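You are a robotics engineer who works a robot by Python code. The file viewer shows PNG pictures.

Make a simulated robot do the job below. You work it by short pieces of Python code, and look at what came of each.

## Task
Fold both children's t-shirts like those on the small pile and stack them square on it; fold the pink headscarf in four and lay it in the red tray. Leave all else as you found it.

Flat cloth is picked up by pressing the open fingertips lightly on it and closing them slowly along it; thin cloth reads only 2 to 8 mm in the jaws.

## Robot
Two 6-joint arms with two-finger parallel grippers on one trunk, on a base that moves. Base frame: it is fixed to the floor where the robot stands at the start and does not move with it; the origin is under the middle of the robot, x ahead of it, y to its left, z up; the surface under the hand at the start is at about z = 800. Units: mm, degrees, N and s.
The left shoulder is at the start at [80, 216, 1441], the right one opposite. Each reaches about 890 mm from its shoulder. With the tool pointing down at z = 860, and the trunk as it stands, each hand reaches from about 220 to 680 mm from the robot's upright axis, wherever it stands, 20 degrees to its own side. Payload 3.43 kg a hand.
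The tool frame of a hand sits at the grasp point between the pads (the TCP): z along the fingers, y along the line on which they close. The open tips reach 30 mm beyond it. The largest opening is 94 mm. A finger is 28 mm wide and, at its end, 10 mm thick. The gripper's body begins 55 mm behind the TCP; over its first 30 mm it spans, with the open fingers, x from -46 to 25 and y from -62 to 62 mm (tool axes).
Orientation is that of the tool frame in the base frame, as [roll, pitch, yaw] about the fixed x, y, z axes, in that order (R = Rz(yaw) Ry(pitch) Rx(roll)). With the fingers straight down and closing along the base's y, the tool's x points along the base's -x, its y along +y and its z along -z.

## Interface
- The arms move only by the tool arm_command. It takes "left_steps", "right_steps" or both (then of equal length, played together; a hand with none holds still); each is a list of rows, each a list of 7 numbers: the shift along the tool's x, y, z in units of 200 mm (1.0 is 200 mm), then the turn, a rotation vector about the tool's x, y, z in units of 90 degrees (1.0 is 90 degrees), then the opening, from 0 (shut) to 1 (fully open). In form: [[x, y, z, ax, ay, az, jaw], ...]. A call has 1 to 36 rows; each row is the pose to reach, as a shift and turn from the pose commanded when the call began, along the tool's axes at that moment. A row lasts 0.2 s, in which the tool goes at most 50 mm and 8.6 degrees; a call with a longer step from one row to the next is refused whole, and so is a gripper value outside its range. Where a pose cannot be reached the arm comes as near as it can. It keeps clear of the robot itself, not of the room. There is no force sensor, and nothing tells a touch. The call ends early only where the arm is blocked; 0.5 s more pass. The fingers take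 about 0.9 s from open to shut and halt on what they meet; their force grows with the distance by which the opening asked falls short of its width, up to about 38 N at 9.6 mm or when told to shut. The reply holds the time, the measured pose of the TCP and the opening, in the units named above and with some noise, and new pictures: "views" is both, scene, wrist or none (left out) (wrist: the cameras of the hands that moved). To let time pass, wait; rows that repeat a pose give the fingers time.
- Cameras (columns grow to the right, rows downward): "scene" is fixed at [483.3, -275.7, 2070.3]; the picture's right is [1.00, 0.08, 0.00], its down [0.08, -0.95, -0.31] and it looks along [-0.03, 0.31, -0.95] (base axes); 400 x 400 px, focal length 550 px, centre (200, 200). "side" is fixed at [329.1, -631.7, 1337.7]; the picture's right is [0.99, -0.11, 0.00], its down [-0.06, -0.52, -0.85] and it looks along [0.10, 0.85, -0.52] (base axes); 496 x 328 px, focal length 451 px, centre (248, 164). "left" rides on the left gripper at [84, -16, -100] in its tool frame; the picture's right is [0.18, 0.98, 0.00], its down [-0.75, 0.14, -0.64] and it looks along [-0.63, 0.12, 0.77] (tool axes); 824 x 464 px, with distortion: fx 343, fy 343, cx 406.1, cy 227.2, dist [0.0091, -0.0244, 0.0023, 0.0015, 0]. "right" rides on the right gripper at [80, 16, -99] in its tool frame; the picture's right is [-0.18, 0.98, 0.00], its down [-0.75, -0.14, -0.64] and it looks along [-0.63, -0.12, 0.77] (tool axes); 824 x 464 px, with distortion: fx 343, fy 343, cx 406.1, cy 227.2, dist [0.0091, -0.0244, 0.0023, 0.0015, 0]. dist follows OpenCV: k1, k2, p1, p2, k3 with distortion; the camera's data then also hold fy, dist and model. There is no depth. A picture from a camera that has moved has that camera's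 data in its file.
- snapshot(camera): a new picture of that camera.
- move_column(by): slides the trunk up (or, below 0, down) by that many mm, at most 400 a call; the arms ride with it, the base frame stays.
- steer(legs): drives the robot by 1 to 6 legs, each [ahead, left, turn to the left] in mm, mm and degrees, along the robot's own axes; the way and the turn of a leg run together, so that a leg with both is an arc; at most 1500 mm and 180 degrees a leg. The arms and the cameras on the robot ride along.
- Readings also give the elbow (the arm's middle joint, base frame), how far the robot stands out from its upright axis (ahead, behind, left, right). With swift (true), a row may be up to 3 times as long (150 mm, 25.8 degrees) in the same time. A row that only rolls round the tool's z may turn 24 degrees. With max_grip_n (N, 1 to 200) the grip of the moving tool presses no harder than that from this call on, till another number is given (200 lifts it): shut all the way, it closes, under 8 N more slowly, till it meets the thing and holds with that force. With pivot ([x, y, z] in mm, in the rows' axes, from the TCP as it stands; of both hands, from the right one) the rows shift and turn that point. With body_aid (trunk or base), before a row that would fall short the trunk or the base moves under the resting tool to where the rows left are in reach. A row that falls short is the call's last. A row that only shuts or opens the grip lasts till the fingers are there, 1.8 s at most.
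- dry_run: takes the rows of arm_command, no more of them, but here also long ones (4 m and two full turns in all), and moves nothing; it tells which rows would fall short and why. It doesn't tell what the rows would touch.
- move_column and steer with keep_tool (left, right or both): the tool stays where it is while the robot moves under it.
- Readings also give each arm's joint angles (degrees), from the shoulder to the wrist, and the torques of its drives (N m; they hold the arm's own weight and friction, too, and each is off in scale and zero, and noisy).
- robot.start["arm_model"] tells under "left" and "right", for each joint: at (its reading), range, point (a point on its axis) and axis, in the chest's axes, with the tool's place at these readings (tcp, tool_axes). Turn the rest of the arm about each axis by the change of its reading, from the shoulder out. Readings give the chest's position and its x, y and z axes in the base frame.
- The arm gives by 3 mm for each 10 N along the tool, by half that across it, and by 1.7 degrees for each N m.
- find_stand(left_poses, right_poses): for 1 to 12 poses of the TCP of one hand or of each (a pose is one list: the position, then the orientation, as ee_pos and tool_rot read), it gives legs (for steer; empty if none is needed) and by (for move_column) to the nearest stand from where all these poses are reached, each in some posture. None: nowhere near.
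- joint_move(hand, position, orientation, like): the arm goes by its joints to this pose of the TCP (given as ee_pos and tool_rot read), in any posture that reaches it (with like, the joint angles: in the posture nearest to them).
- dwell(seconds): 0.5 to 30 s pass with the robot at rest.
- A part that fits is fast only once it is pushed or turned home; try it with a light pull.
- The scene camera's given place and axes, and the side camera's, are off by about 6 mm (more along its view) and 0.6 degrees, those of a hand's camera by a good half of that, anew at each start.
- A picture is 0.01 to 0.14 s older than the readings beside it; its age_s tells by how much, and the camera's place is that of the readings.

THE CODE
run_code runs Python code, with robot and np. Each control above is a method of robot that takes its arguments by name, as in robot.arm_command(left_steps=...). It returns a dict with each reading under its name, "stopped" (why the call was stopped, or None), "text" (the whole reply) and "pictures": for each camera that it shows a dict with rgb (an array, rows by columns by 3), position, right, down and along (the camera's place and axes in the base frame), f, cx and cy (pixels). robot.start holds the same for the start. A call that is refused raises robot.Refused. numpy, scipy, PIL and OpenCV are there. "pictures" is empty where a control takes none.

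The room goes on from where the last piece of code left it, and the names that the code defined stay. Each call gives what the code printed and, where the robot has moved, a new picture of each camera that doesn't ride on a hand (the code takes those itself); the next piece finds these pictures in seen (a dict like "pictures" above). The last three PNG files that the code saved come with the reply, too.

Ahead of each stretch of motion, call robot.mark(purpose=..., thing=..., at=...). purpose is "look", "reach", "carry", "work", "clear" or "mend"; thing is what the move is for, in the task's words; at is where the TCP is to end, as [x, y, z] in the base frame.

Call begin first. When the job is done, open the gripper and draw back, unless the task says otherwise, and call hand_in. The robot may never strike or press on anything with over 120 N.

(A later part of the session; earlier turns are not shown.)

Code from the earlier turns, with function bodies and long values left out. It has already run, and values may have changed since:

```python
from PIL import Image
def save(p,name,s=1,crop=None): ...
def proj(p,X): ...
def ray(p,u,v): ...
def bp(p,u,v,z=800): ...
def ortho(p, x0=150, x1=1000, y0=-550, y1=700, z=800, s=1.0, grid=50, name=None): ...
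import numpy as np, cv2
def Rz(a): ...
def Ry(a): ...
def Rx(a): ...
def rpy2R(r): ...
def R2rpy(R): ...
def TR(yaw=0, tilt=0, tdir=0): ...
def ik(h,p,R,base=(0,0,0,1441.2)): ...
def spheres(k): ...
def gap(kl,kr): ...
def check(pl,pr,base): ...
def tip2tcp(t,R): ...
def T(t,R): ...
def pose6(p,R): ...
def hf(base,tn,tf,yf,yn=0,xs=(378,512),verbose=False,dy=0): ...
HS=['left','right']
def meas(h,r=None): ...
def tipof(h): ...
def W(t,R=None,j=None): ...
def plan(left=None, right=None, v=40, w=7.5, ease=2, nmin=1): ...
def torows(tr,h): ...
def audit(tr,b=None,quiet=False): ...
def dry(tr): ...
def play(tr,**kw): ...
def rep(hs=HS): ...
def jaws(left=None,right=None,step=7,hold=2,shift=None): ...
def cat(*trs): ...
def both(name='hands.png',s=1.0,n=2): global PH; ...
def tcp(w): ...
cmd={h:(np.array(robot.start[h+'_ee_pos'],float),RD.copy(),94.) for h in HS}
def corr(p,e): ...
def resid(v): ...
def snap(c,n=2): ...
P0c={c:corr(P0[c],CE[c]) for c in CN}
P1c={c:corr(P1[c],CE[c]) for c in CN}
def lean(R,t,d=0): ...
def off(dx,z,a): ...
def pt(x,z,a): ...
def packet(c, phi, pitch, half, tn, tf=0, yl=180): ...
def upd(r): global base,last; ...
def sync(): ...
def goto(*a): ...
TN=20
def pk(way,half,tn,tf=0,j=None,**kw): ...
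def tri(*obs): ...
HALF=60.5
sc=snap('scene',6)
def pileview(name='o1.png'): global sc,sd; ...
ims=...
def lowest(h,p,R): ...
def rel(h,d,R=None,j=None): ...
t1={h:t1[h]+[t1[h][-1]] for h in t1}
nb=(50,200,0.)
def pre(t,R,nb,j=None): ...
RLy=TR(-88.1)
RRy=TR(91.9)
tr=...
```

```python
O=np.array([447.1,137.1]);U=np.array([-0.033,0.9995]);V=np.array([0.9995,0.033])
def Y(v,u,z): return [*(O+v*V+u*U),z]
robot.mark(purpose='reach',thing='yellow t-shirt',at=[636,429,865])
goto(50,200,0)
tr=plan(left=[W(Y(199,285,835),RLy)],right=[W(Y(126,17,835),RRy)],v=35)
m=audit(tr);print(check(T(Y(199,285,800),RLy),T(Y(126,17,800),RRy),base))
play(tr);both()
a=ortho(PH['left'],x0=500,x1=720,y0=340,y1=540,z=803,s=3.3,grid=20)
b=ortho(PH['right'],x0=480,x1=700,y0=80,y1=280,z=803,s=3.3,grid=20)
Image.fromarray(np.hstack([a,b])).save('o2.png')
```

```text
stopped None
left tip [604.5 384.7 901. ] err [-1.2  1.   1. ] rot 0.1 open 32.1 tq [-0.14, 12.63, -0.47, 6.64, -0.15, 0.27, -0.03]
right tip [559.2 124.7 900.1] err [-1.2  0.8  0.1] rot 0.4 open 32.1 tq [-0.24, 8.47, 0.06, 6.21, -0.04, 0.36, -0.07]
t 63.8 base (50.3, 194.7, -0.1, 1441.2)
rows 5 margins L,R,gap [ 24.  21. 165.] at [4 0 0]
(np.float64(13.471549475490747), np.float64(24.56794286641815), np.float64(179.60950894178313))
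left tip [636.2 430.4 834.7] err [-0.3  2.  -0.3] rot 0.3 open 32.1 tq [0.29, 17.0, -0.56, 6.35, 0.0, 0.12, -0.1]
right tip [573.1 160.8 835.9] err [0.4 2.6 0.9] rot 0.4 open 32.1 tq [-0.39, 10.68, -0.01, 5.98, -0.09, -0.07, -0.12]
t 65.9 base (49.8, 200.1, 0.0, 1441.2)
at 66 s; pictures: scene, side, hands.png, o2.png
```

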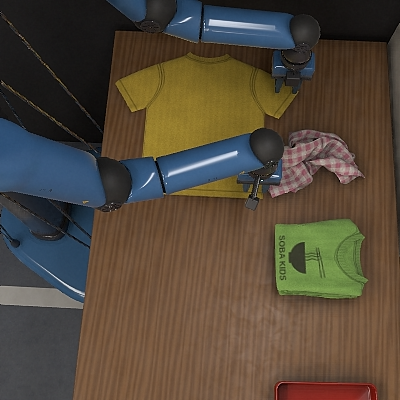

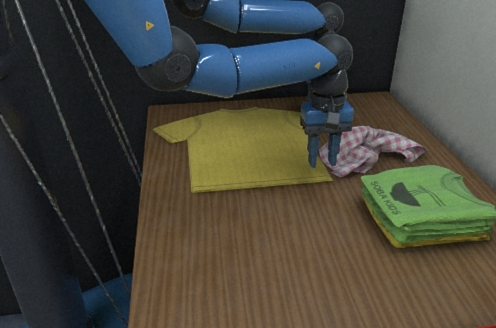

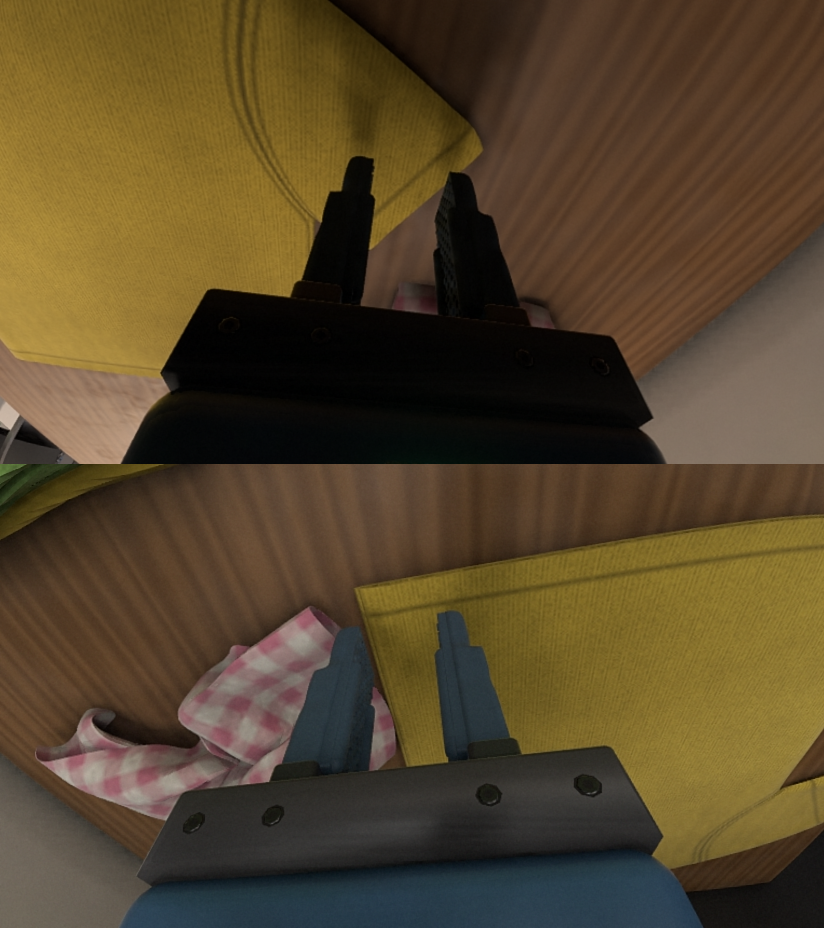

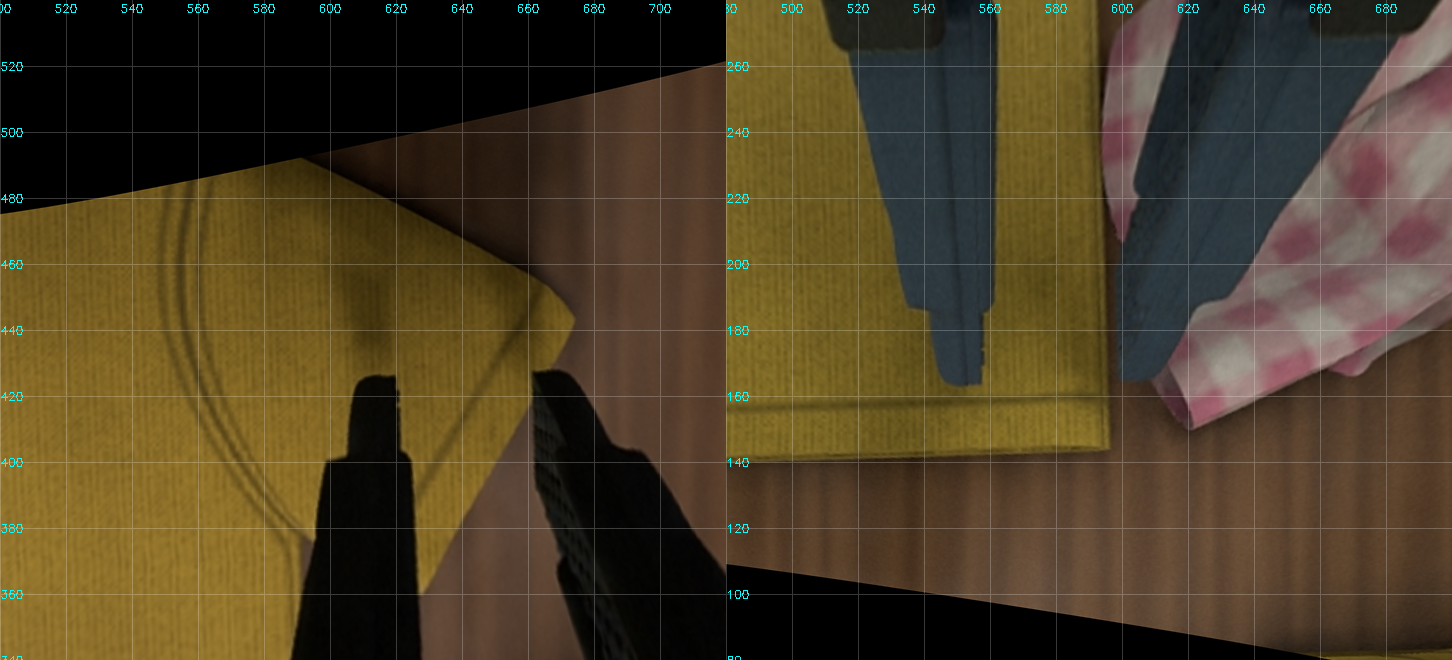

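```python
sync(); O=O+[-1,1.5]
tr=plan(left=[W(Y(199,285,812)),W(Y(199,285,800.3))],right=[W(Y(127,17,812)),W(Y(127,17,800.3))],v=14)
play(tr)
play(jaws(0,0,step=7,hold=2,shift={'left':[-14,-0.5,0],'right':[-14,-0.5,0]})); both(s=1.5)
```

```text
left tip [635.5 429.7 802.8] err [-0.1 -0.2  2.5] rot 0.3 open 32.1 tq [-0.04, 15.14, -0.57, 4.96, 0.02, 0.04, -0.09]
right tip [573.2 159.9 802.7] err [0.5 0.1 2.4] rot 0.5 open 31.8 tq [-0.5, 9.91, 0.16, 4.3, 0.0, 0.0, -0.08]
t 67.2 base (48.0, 199.9, 0.0, 1441.5)
left tip [622.7 429.7 802.9] err [0.9 0.4 2.6] rot 0.5 open 3.9 tq [-0.12, 13.06, -0.6, 4.75, -0.06, -0.29, -0.06]
right tip [560.2 160.  802.6] err [1.5 0.7 2.3] rot 0.3 open 4.8 tq [-0.69, 8.47, -0.03, 4.32, 0.03, -0.36, -0.09]
t 68.7 base (49.2, 199.9, 0.0, 1441.2)
at 69 s; pictures: scene, side, hands.png
```

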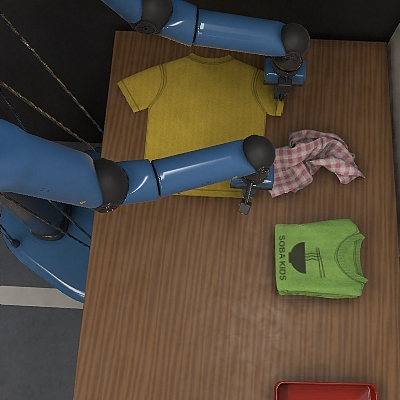

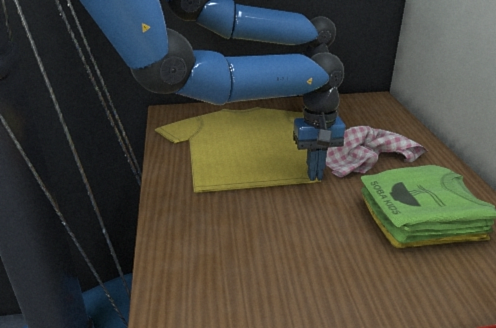

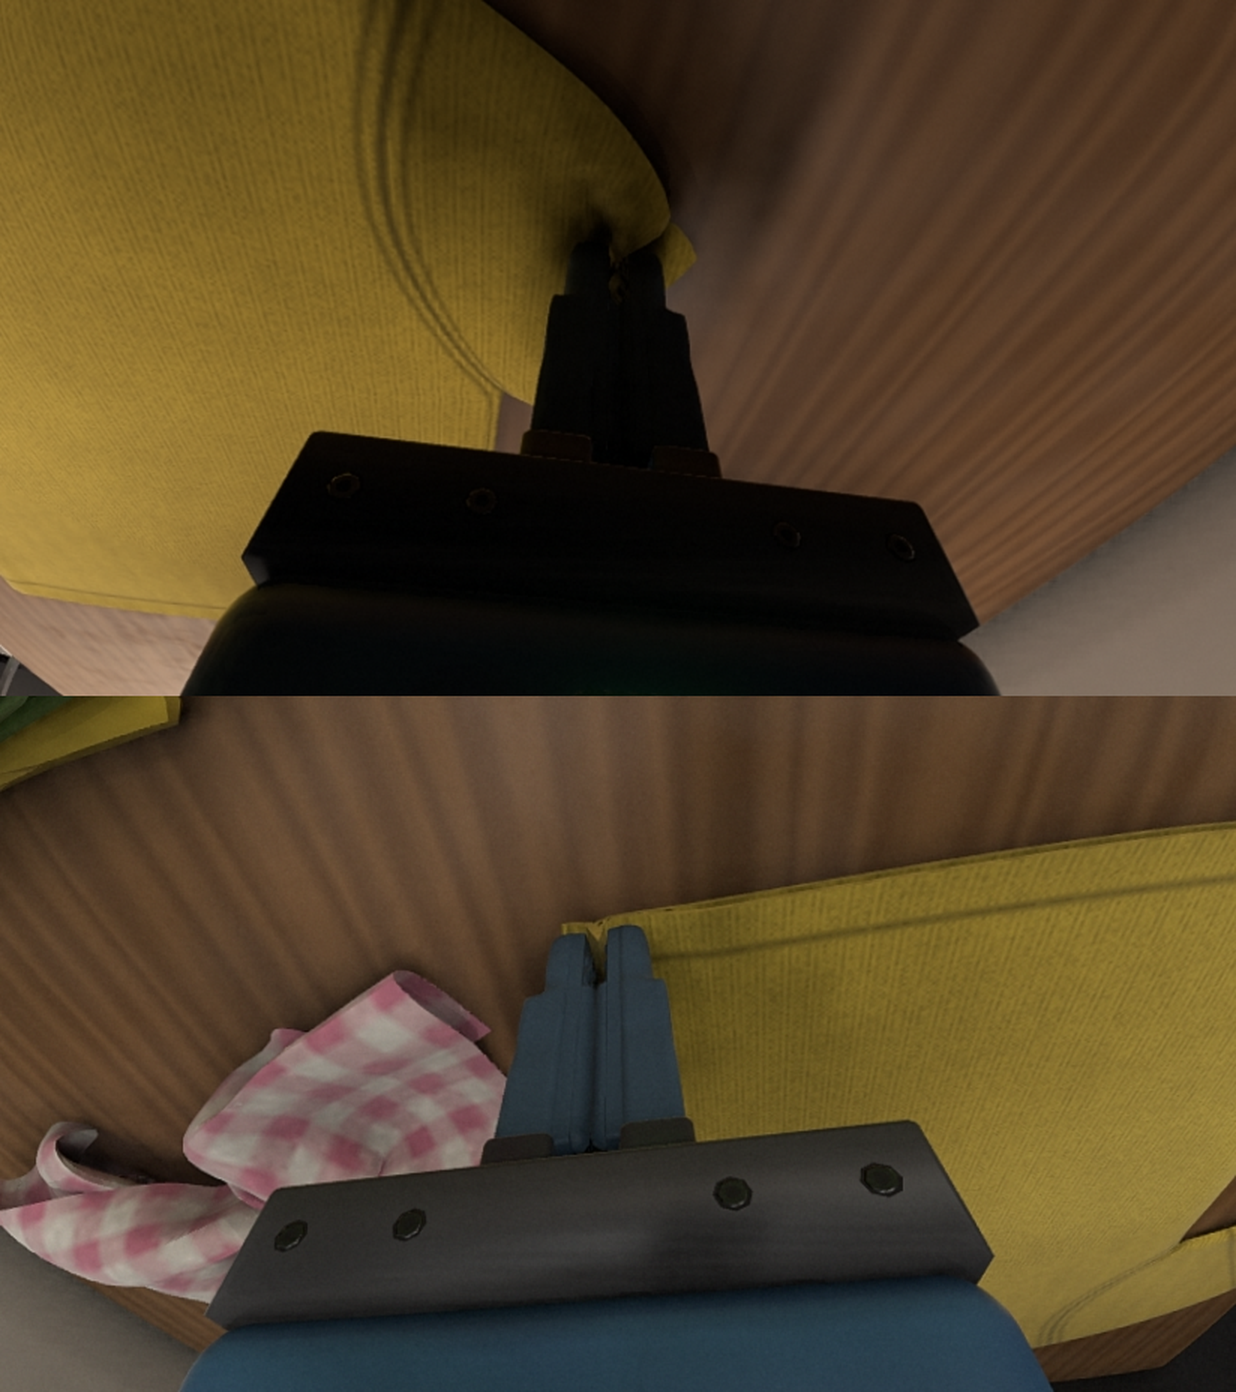

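```python
sc=snap('scene',6)
a=ortho(P1c['scene'],x0=190,x1=420,y0=110,y1=560,z=802,s=2.5,grid=20);b=ortho(sc,x0=190,x1=420,y0=110,y1=560,z=802,s=2.5,grid=20)
Image.fromarray(np.hstack([a,b])).save('o1.png')
```

```text
at 69 s; pictures: o1.png
```

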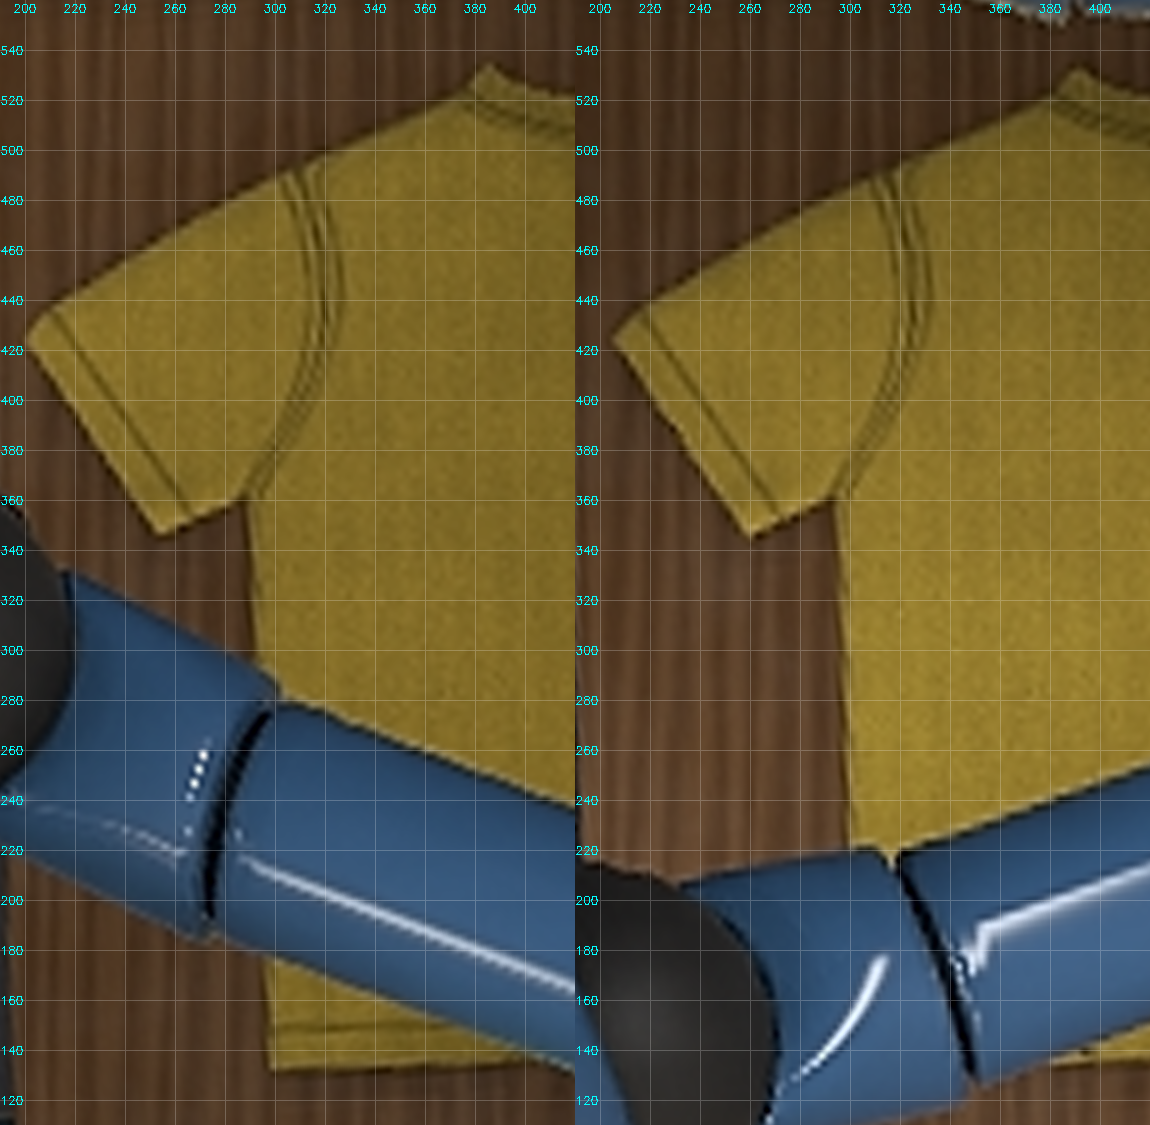

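```python
O=O+[5,0]
ws=[(172,843,2),(122,889,15),(60,893,30),(14,858,42),(-11,820,45)]
wh=[(106,816,2),(94,834,15),(76,840,30),(61,834,42),(52,823,45)]
tr=plan(left=[W(Y(v,285,z),lean(RLy,t,1.9)) for v,z,t in ws],right=[W(Y(v,17,z),lean(RRy,t,1.9)) for v,z,t in wh],v=24)
m=audit(tr)
robot.mark(purpose='work',thing='yellow t-shirt',at=[410,423,841])
play(tr);both(s=1.5)
sc=snap('scene',6);ortho(sc,x0=190,x1=640,y0=110,y1=560,z=808,s=2.3,grid=20,name='o1.png');
```

```text
rows 15 margins L,R,gap [ 22.  30. 171.] at [ 0  2 10]
left tip [430.5 423.4 820.4] err [-0.1  0.3  0.5] rot 0.2 open 3.6 tq [-0.11, -0.08, -0.59, 6.95, -0.01, 0.87, -0.09]
right tip [502.8 157.9 823. ] err [ 0.2  0.6 -0.1] rot 0.4 open 4.5 tq [-0.26, 3.28, -0.1, 6.39, -0.44, 0.58, -0.12]
t 72.7 base (49.9, 200.2, 0.0, 1441.2)
at 73 s; pictures: scene, side, hands.png, o1.png
```

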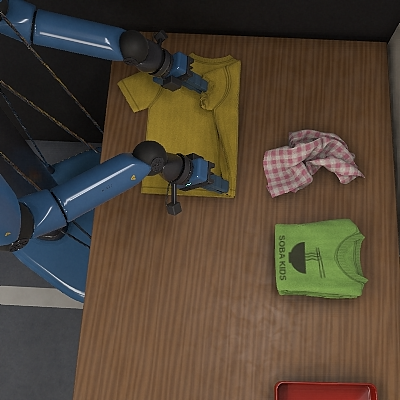

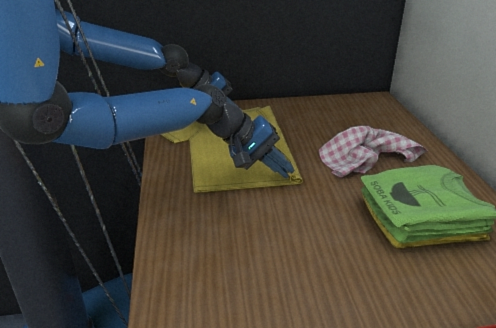

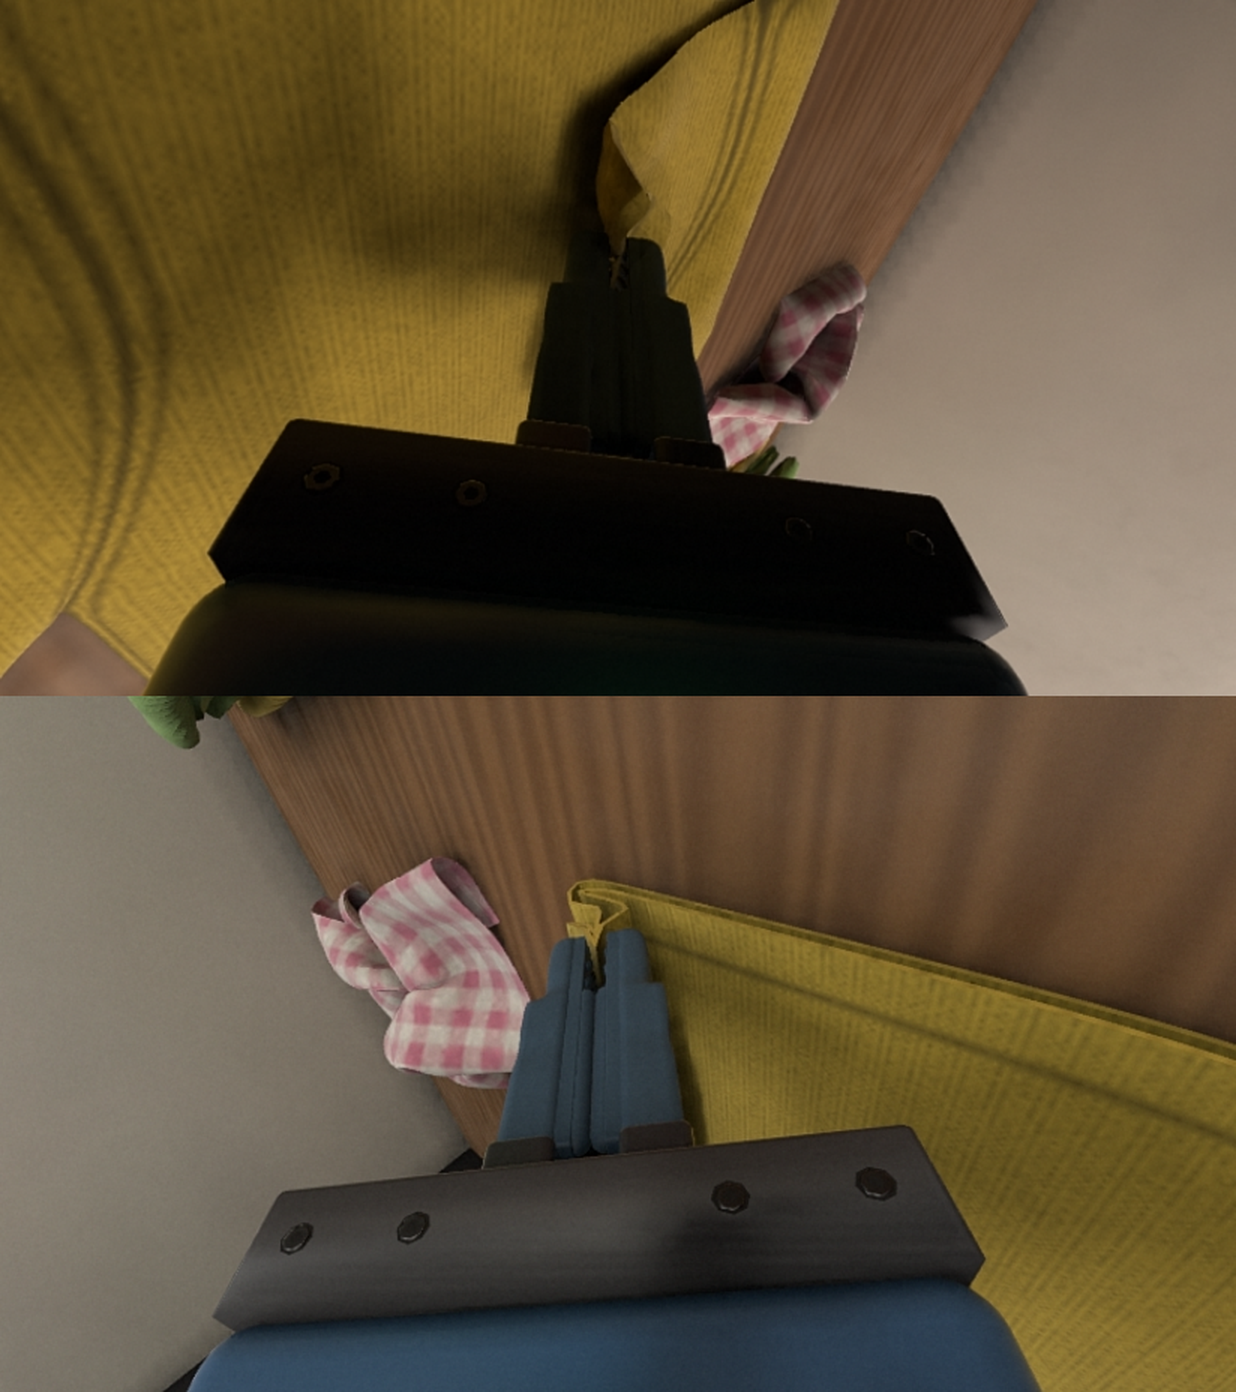

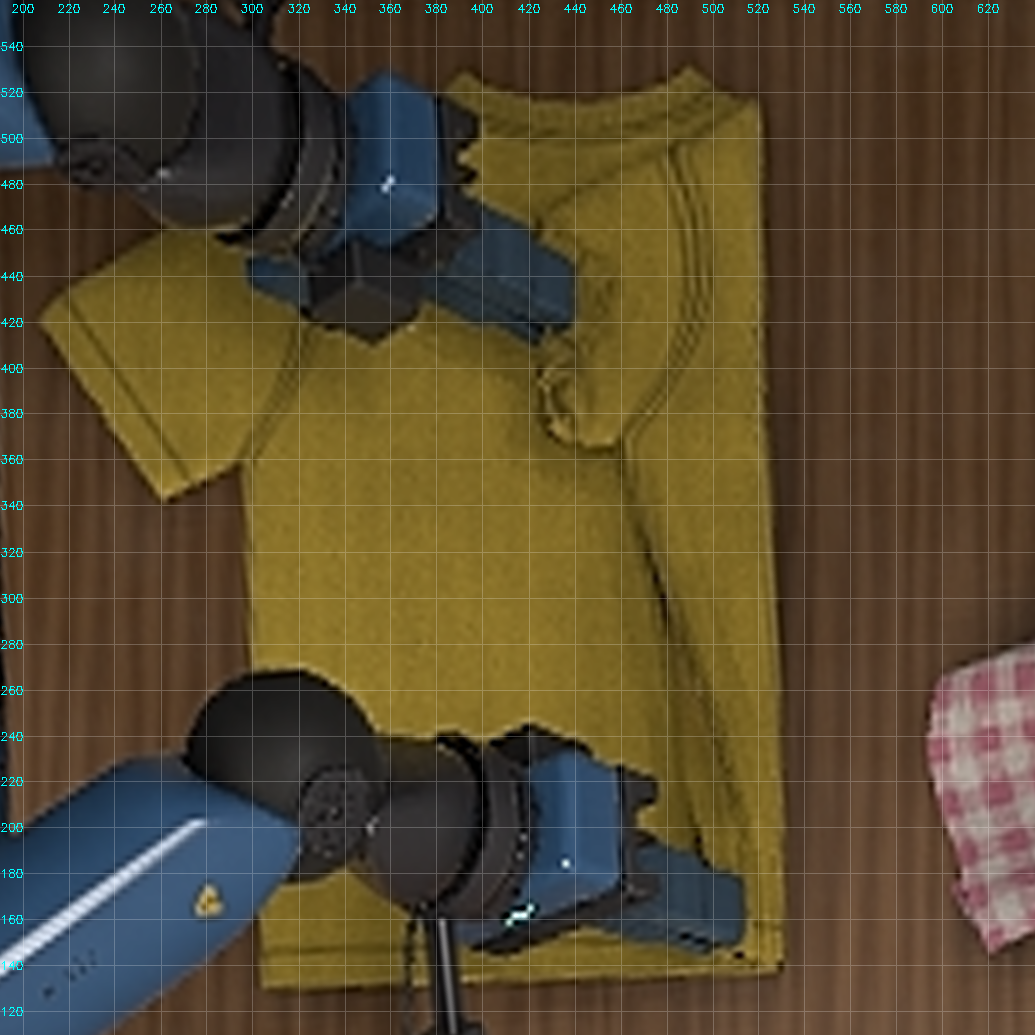

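```python
robot.mark(purpose='clear',thing='yellow t-shirt',at=[360,421,850])
t1=plan(left=[rel('left',[0,0,3],None,22)],right=[rel('right',[0,0,2],None,22)],nmin=3,ease=0)
play(t1)
O=O+[2,0]
tr=plan(left=[W(Y(-60,285,824),lean(RLy,40,1.9)),W(Y(-135,285,848),lean(RLy,16,1.9),32),W(Y(-199,285,835),RLy,32)],
        right=[W(Y(8,17,825),lean(RRy,40,1.9)),W(Y(-62,17,848),lean(RRy,16,1.9),32),W(Y(-127,17,835),RRy,32)],v=26)
m=audit(tr); print(m.round().T)
robot.mark(purpose='reach',thing='yellow t-shirt',at=[245,417,865])
play(tr);both()
sc=snap('scene',6);ortho(sc,x0=190,x1=640,y0=110,y1=560,z=808,s=2.3,grid=20,name='o1.png')
a=ortho(PH['left'],x0=180,x1=400,y0=320,y1=520,z=803,s=3.3,grid=20)
b=ortho(PH['right'],x0=280,x1=560,y0=80,y1=280,z=803,s=3.3,grid=20)
Image.fromarray(np.hstack([a,b])).save('o2.png')
```

```text
left tip [430.5 423.3 823. ] err [-0.2  0.2 -0. ] rot 0.1 open 21.6 tq [-0.07, 0.08, -0.62, 6.92, 0.02, 0.84, -0.11]
right tip [502.2 157.9 824.6] err [-0.4  0.6 -0.5] rot 0.4 open 22.5 tq [-0.01, 3.2, -0.24, 6.18, -0.46, 0.66, -0.04]
t 73.9 base (49.6, 200.1, 0.0, 1441.2)
rows 10 margins L,R,gap [ 22.  21. 175.] at [6 9 0]
[[ 33.  31.  28.  27.  26.  23.  22.  22.  23.  23.]
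 [ 53.  51.  48.  43.  39.  36.  29.  24.  21.  21.]
 [175. 175. 176. 177. 178. 179. 180. 180. 179. 179.]]
left tip [244.8 417.9 835.4] err [-0.1  1.2  0.4] rot 0.4 open 31.8 tq [-0.62, -2.47, -0.48, 6.29, 0.0, 0.14, -0.03]
right tip [325.  152.2 833.8] err [-0.9  0.8 -1.2] rot 0.5 open 32.4 tq [0.11, 3.07, 0.22, 5.27, -0.05, -0.04, -0.08]
t 76.4 base (49.8, 200.2, 0.0, 1441.2)
at 76 s; pictures: scene, side, hands.png, o1.png, o2.png
```

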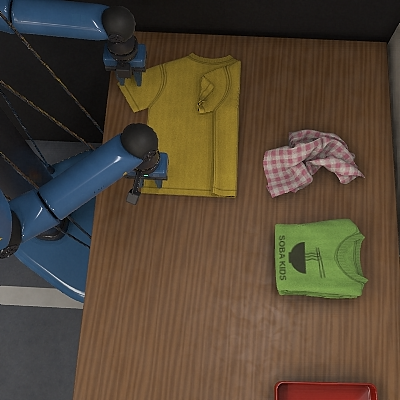

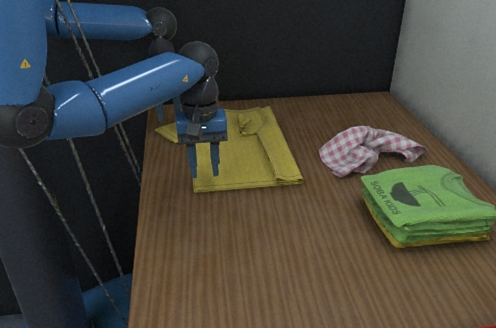

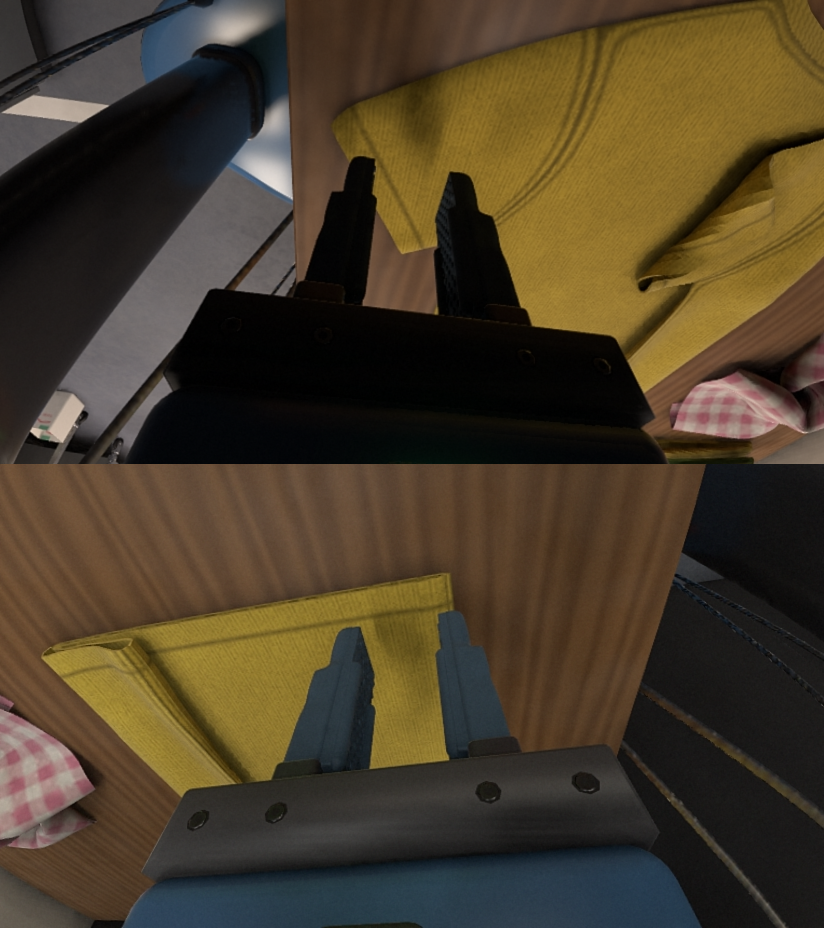

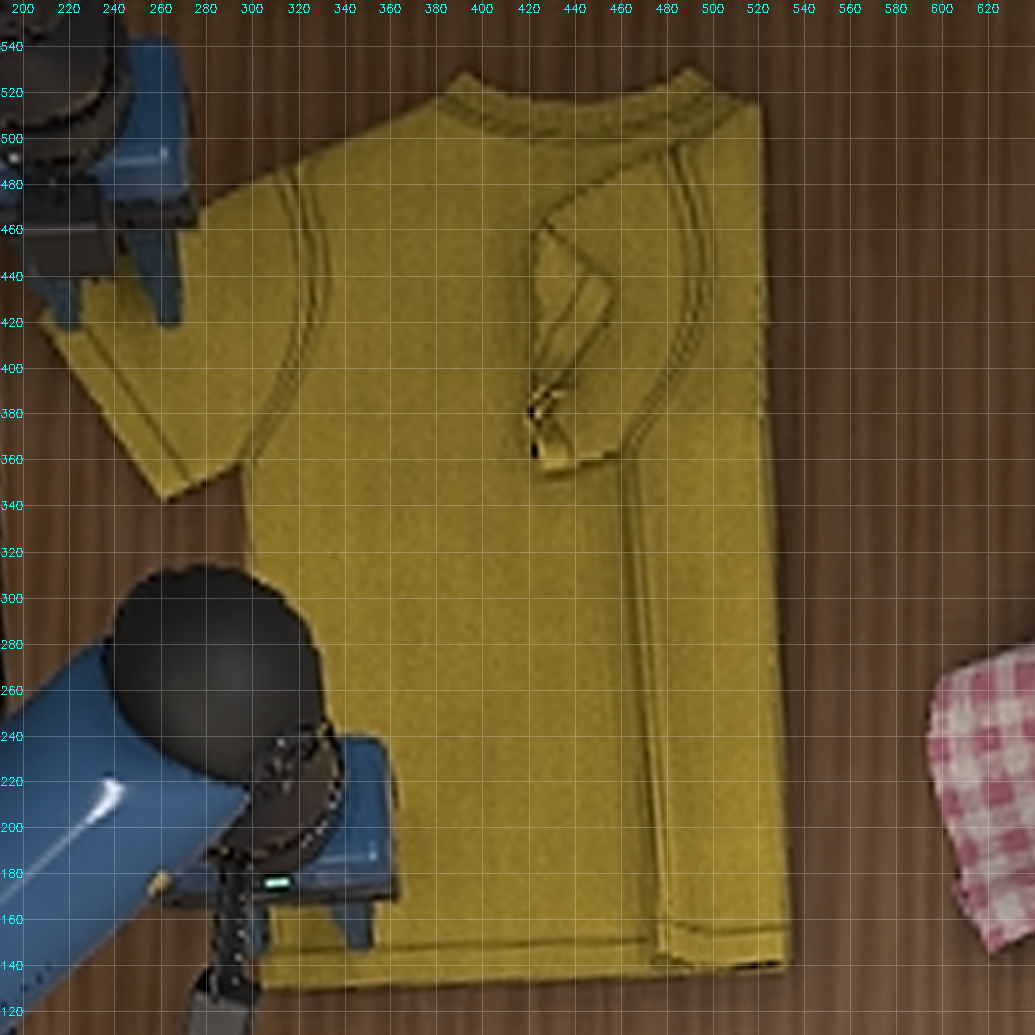

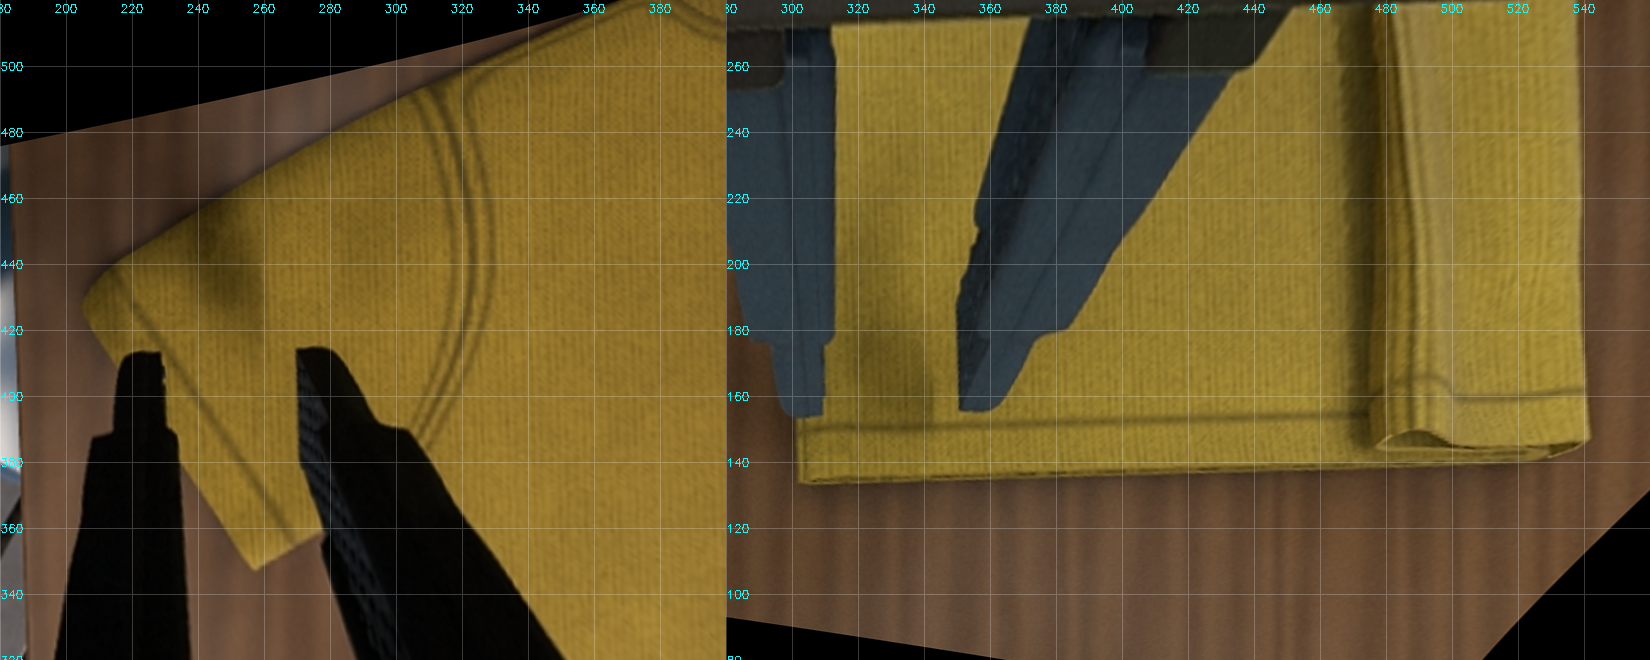

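```python
def pinch(g,step=7,hold=2,shift=None,lag=1):
    # g: hands; closes them, each moving by shift meanwhile; the fingers start lag rows later
    N=int(max(np.ceil(cmd[h][2]/step) for h in g)); tr={}
    for h in g:
        p,R,j=cmd[h]; n=max(1,min(N,int(j/3.5))); d=np.array((shift or {}).get(h,[0,0,0]),float)
        tr[h]=[(p+d*min(1,(i+1)/n),R,j*(1-min(1,max(0,i+1-lag)/n))) for i in range(N+hold+lag)]
    return tr
sync()
robot.mark(purpose='reach',thing='yellow t-shirt',at=[230,428,830])
tr=plan(left=[W([230,428,813],None,28),W([230,428,800.3])],right=[W([325.5,151,813]),W([325.5,151,800.3])],v=14)
play(tr);both('h0.png')
play(pinch(HS,shift={'left':[12,0.4,0],'right':[14,0.5,0]},hold=1)); both(s=1.5)
sc=snap('scene',6);ortho(sc,x0=190,x1=640,y0=110,y1=560,z=808,s=2.3,grid=20,name='o1.png');
```

```text
left tip [230.1 427.3 802.4] err [ 0.1 -0.6  2.1] rot 0.1 open 27.6 tq [-0.34, -3.61, -0.57, 4.68, 0.05, 0.27, -0.05]
right tip [326.1 151.4 802.5] err [0.4 0.4 2.2] rot 0.4 open 32.4 tq [0.02, 1.78, 0.25, 4.15, 0.04, 0.27, -0.1]
t 78.2 base (48.7, 199.8, 0.0, 1441.3)
left tip [241.9 427.9 802.5] err [-0.2 -0.4  2.2] rot 0.3 open 0.0 tq [-0.25, -3.4, -0.54, 4.42, 0.0, 0.12, -0.05]
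right tip [340.3 151.9 802.6] err [0.5 0.4 2.3] rot 0.5 open 3.6 tq [-0.41, 1.85, 0.19, 4.38, -0.08, 0.3, -0.03]
t 80.5 base (48.8, 199.7, 0.0, 1441.1)
at 81 s; pictures: scene, side, h0.png, hands.png, o1.png
```

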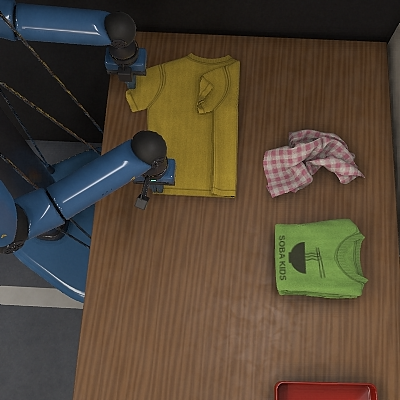

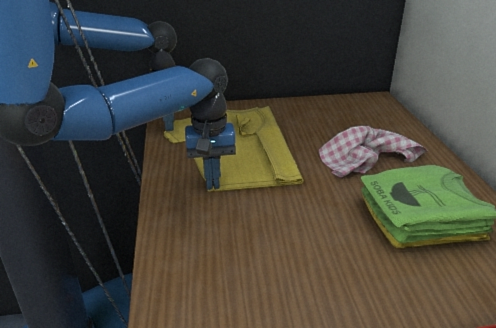

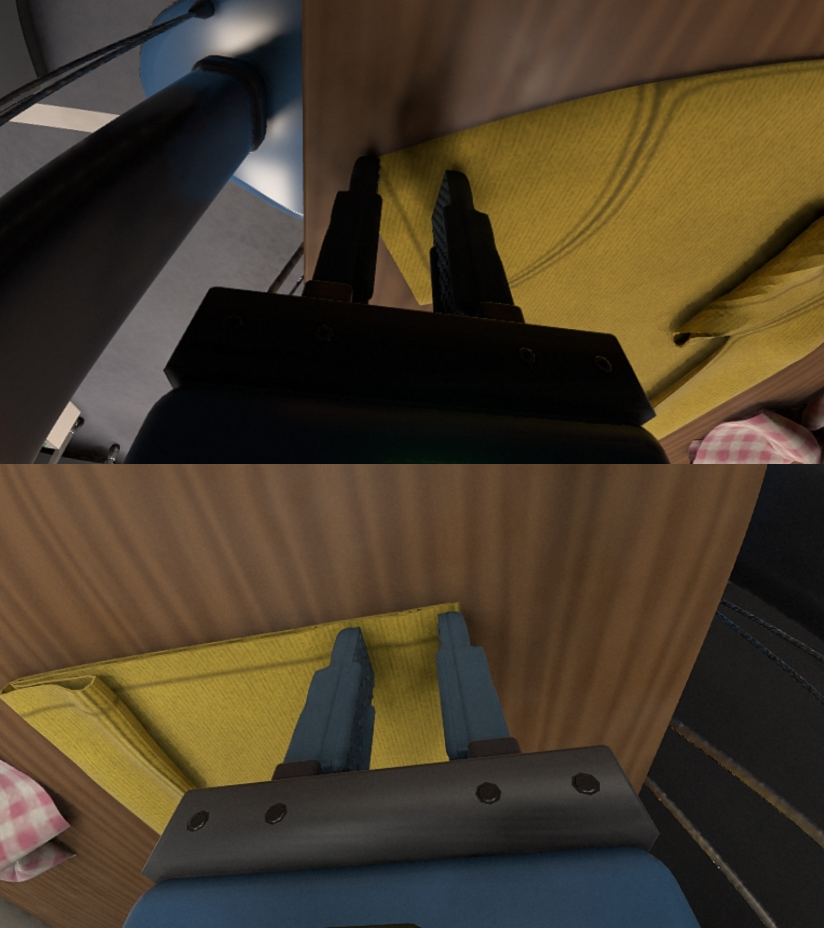

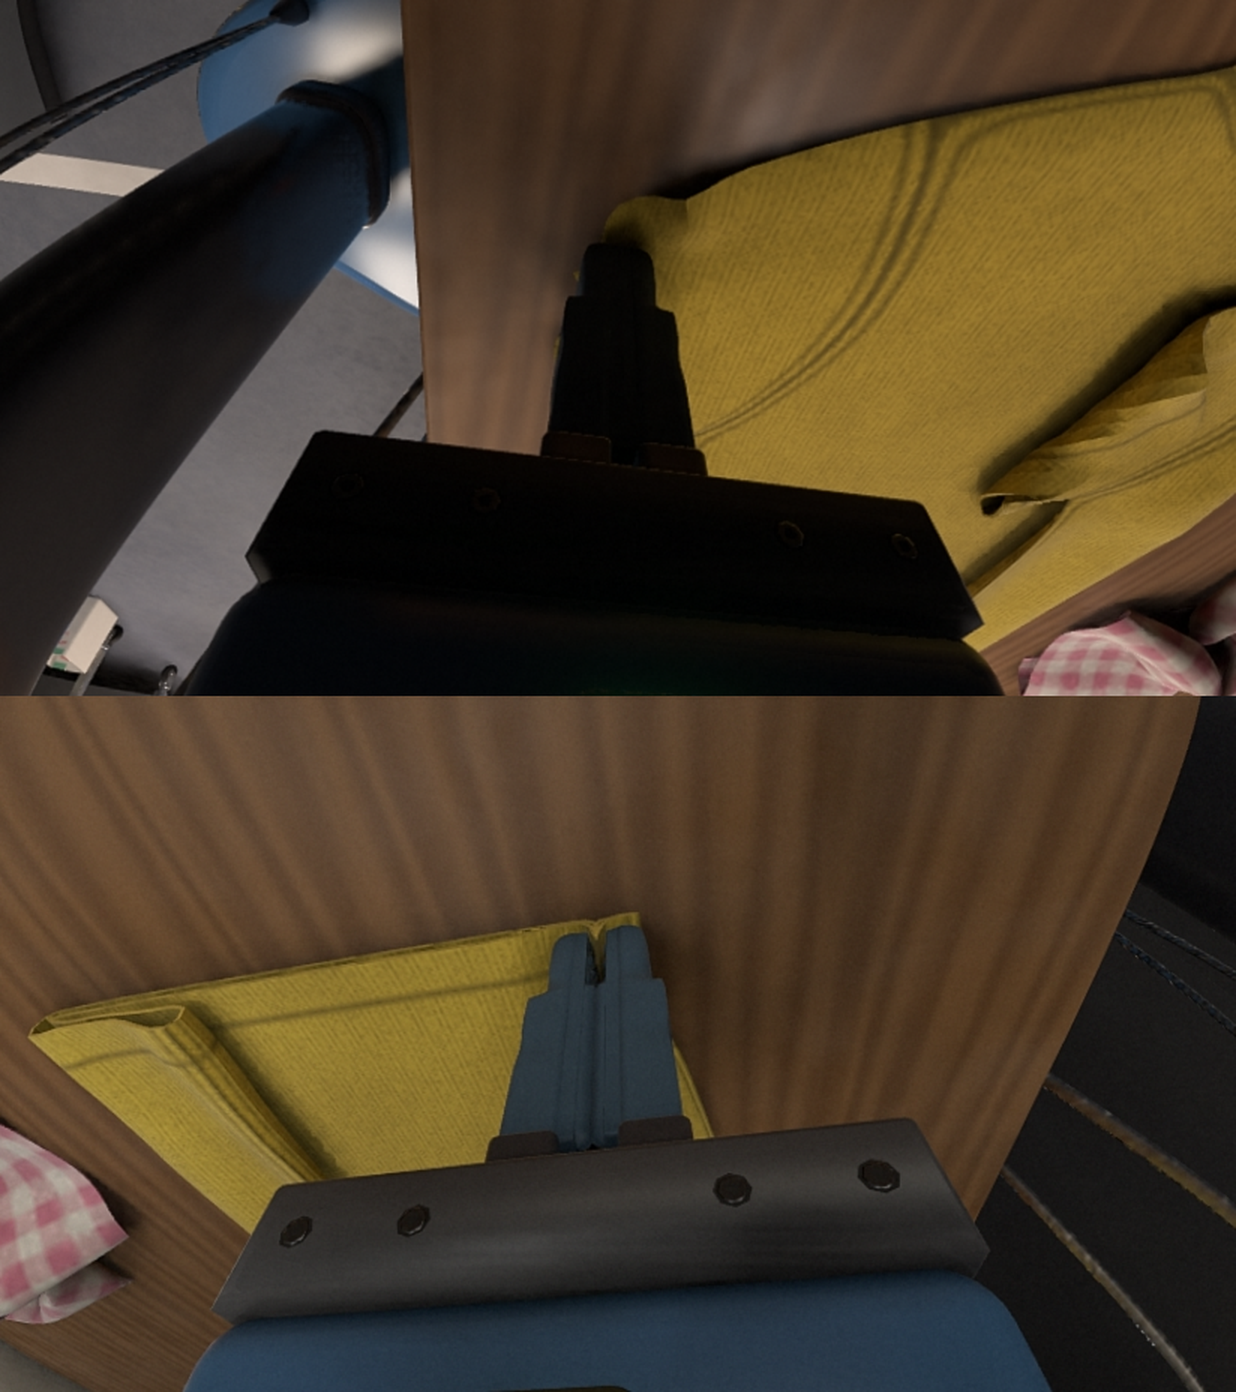

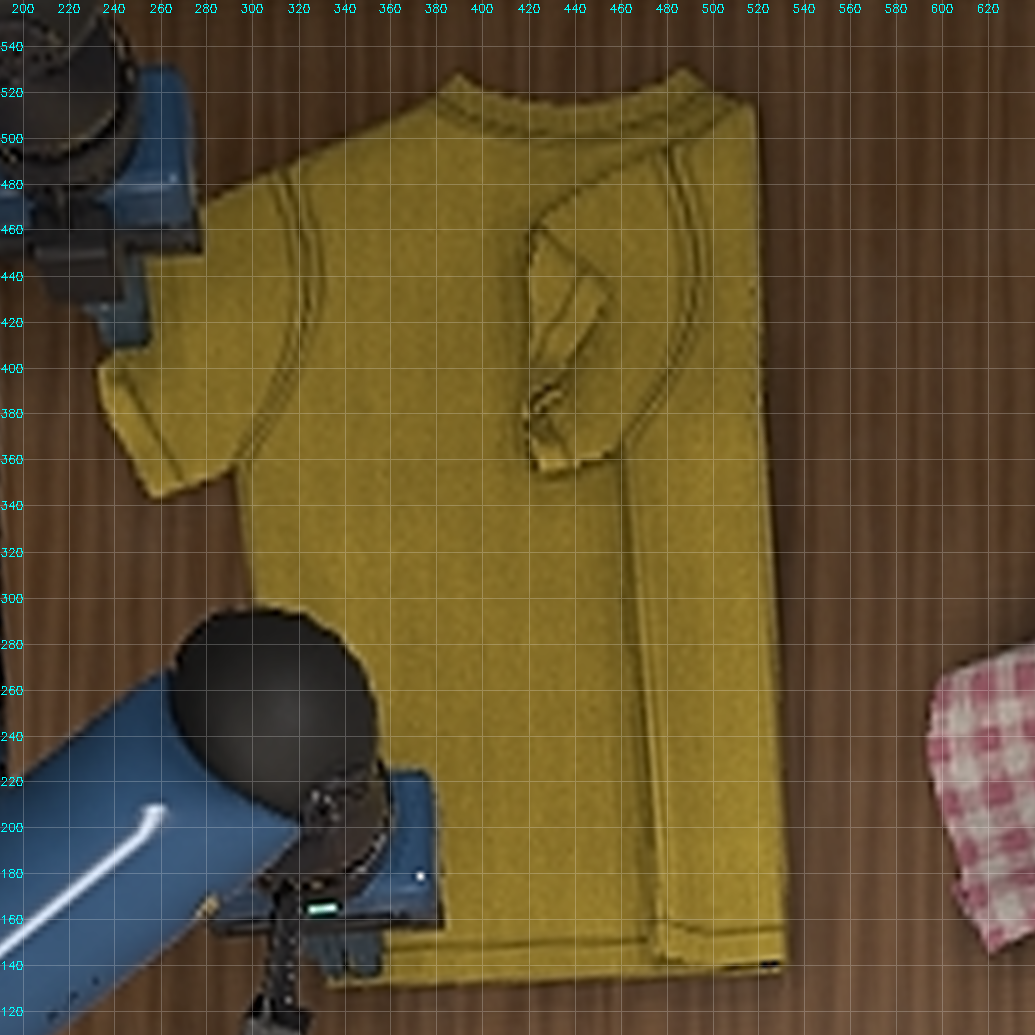

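```python
p=snap('left',8)
save(np.clip((p['rgb'][90:260,320:520]/255.)**0.5*255*1.2,0,255),'o1.png',5)
print(robot.snapshot(camera='side').keys())
```

```text
dict_keys(['stopped', 'text', 'taken', 'pictures'])
at 81 s; pictures: o1.png
```

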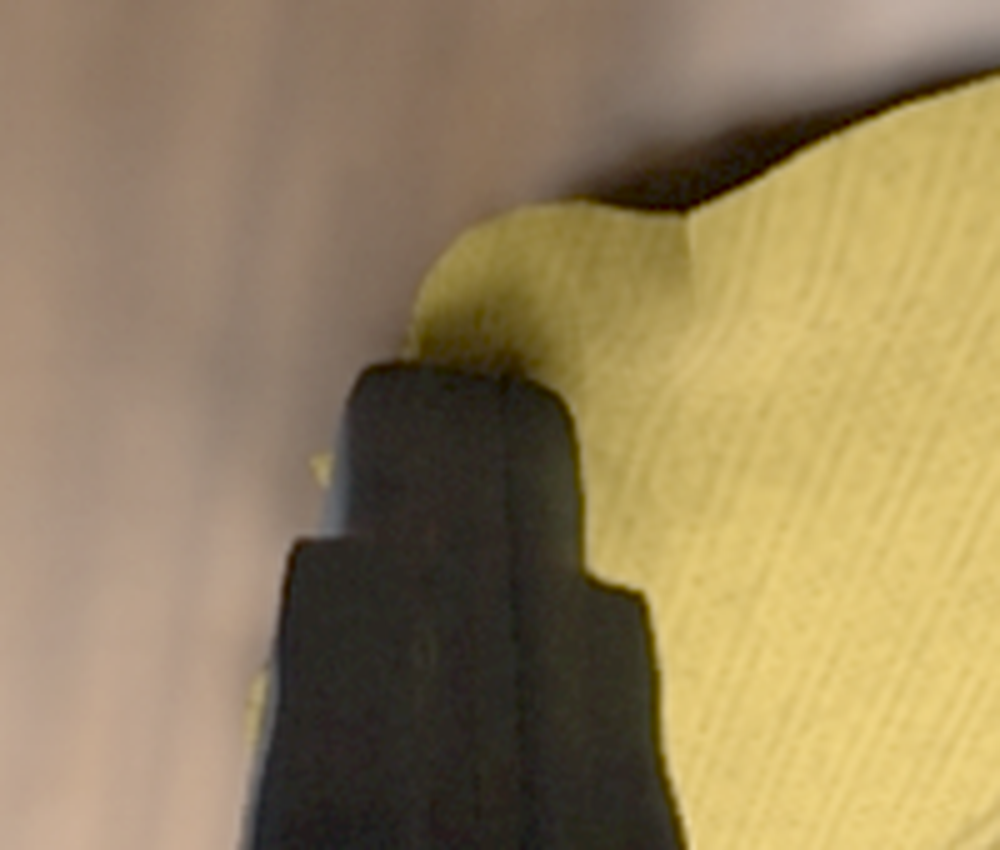

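```python
robot.mark(purpose='work',thing='yellow t-shirt',at=[245,428,853])
play(plan(left=[W([245,428.3,823])],v=10,ease=1))
p=snap('left',6)
save(np.clip((p['rgb'][40:300,260:600]/255.)**0.6*255*1.2,0,255),'o1.png',3)
```

```text
left tip [245.4 428.2 822.8] err [ 0.3  0.  -0.2] rot 0.2 open 0.0 tq [-0.3, -2.37, -0.54, 6.26, -0.01, 0.0, -0.05]
t 82.4 base (49.1, 200.0, 0.0, 1441.1)
at 82 s; pictures: scene, side, o1.png
```

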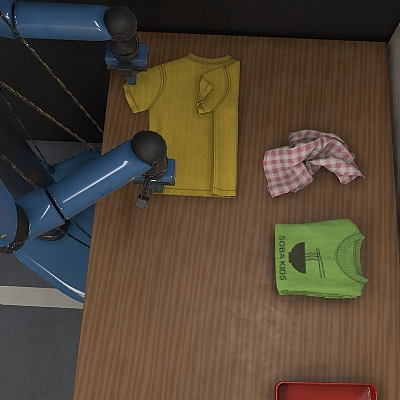

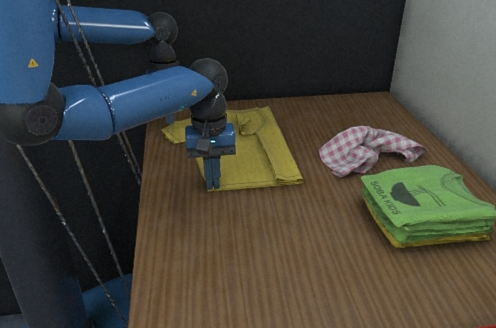

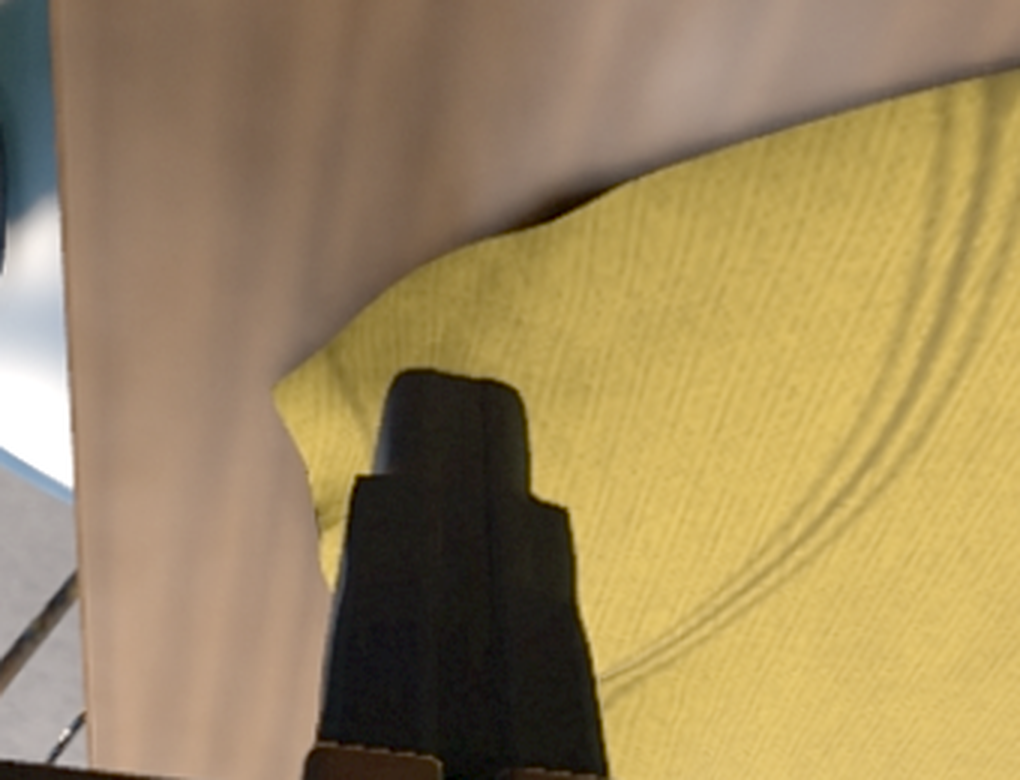

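```python
sc=snap('scene',6)
a=ortho(p,x0=180,x1=340,y0=320,y1=500,z=803,s=4,grid=20);b=ortho(sc,x0=180,x1=340,y0=320,y1=500,z=803,s=4,grid=20)
Image.fromarray(np.hstack([a,b])).save('o1.png')
```

```text
at 82 s; pictures: o1.png
```

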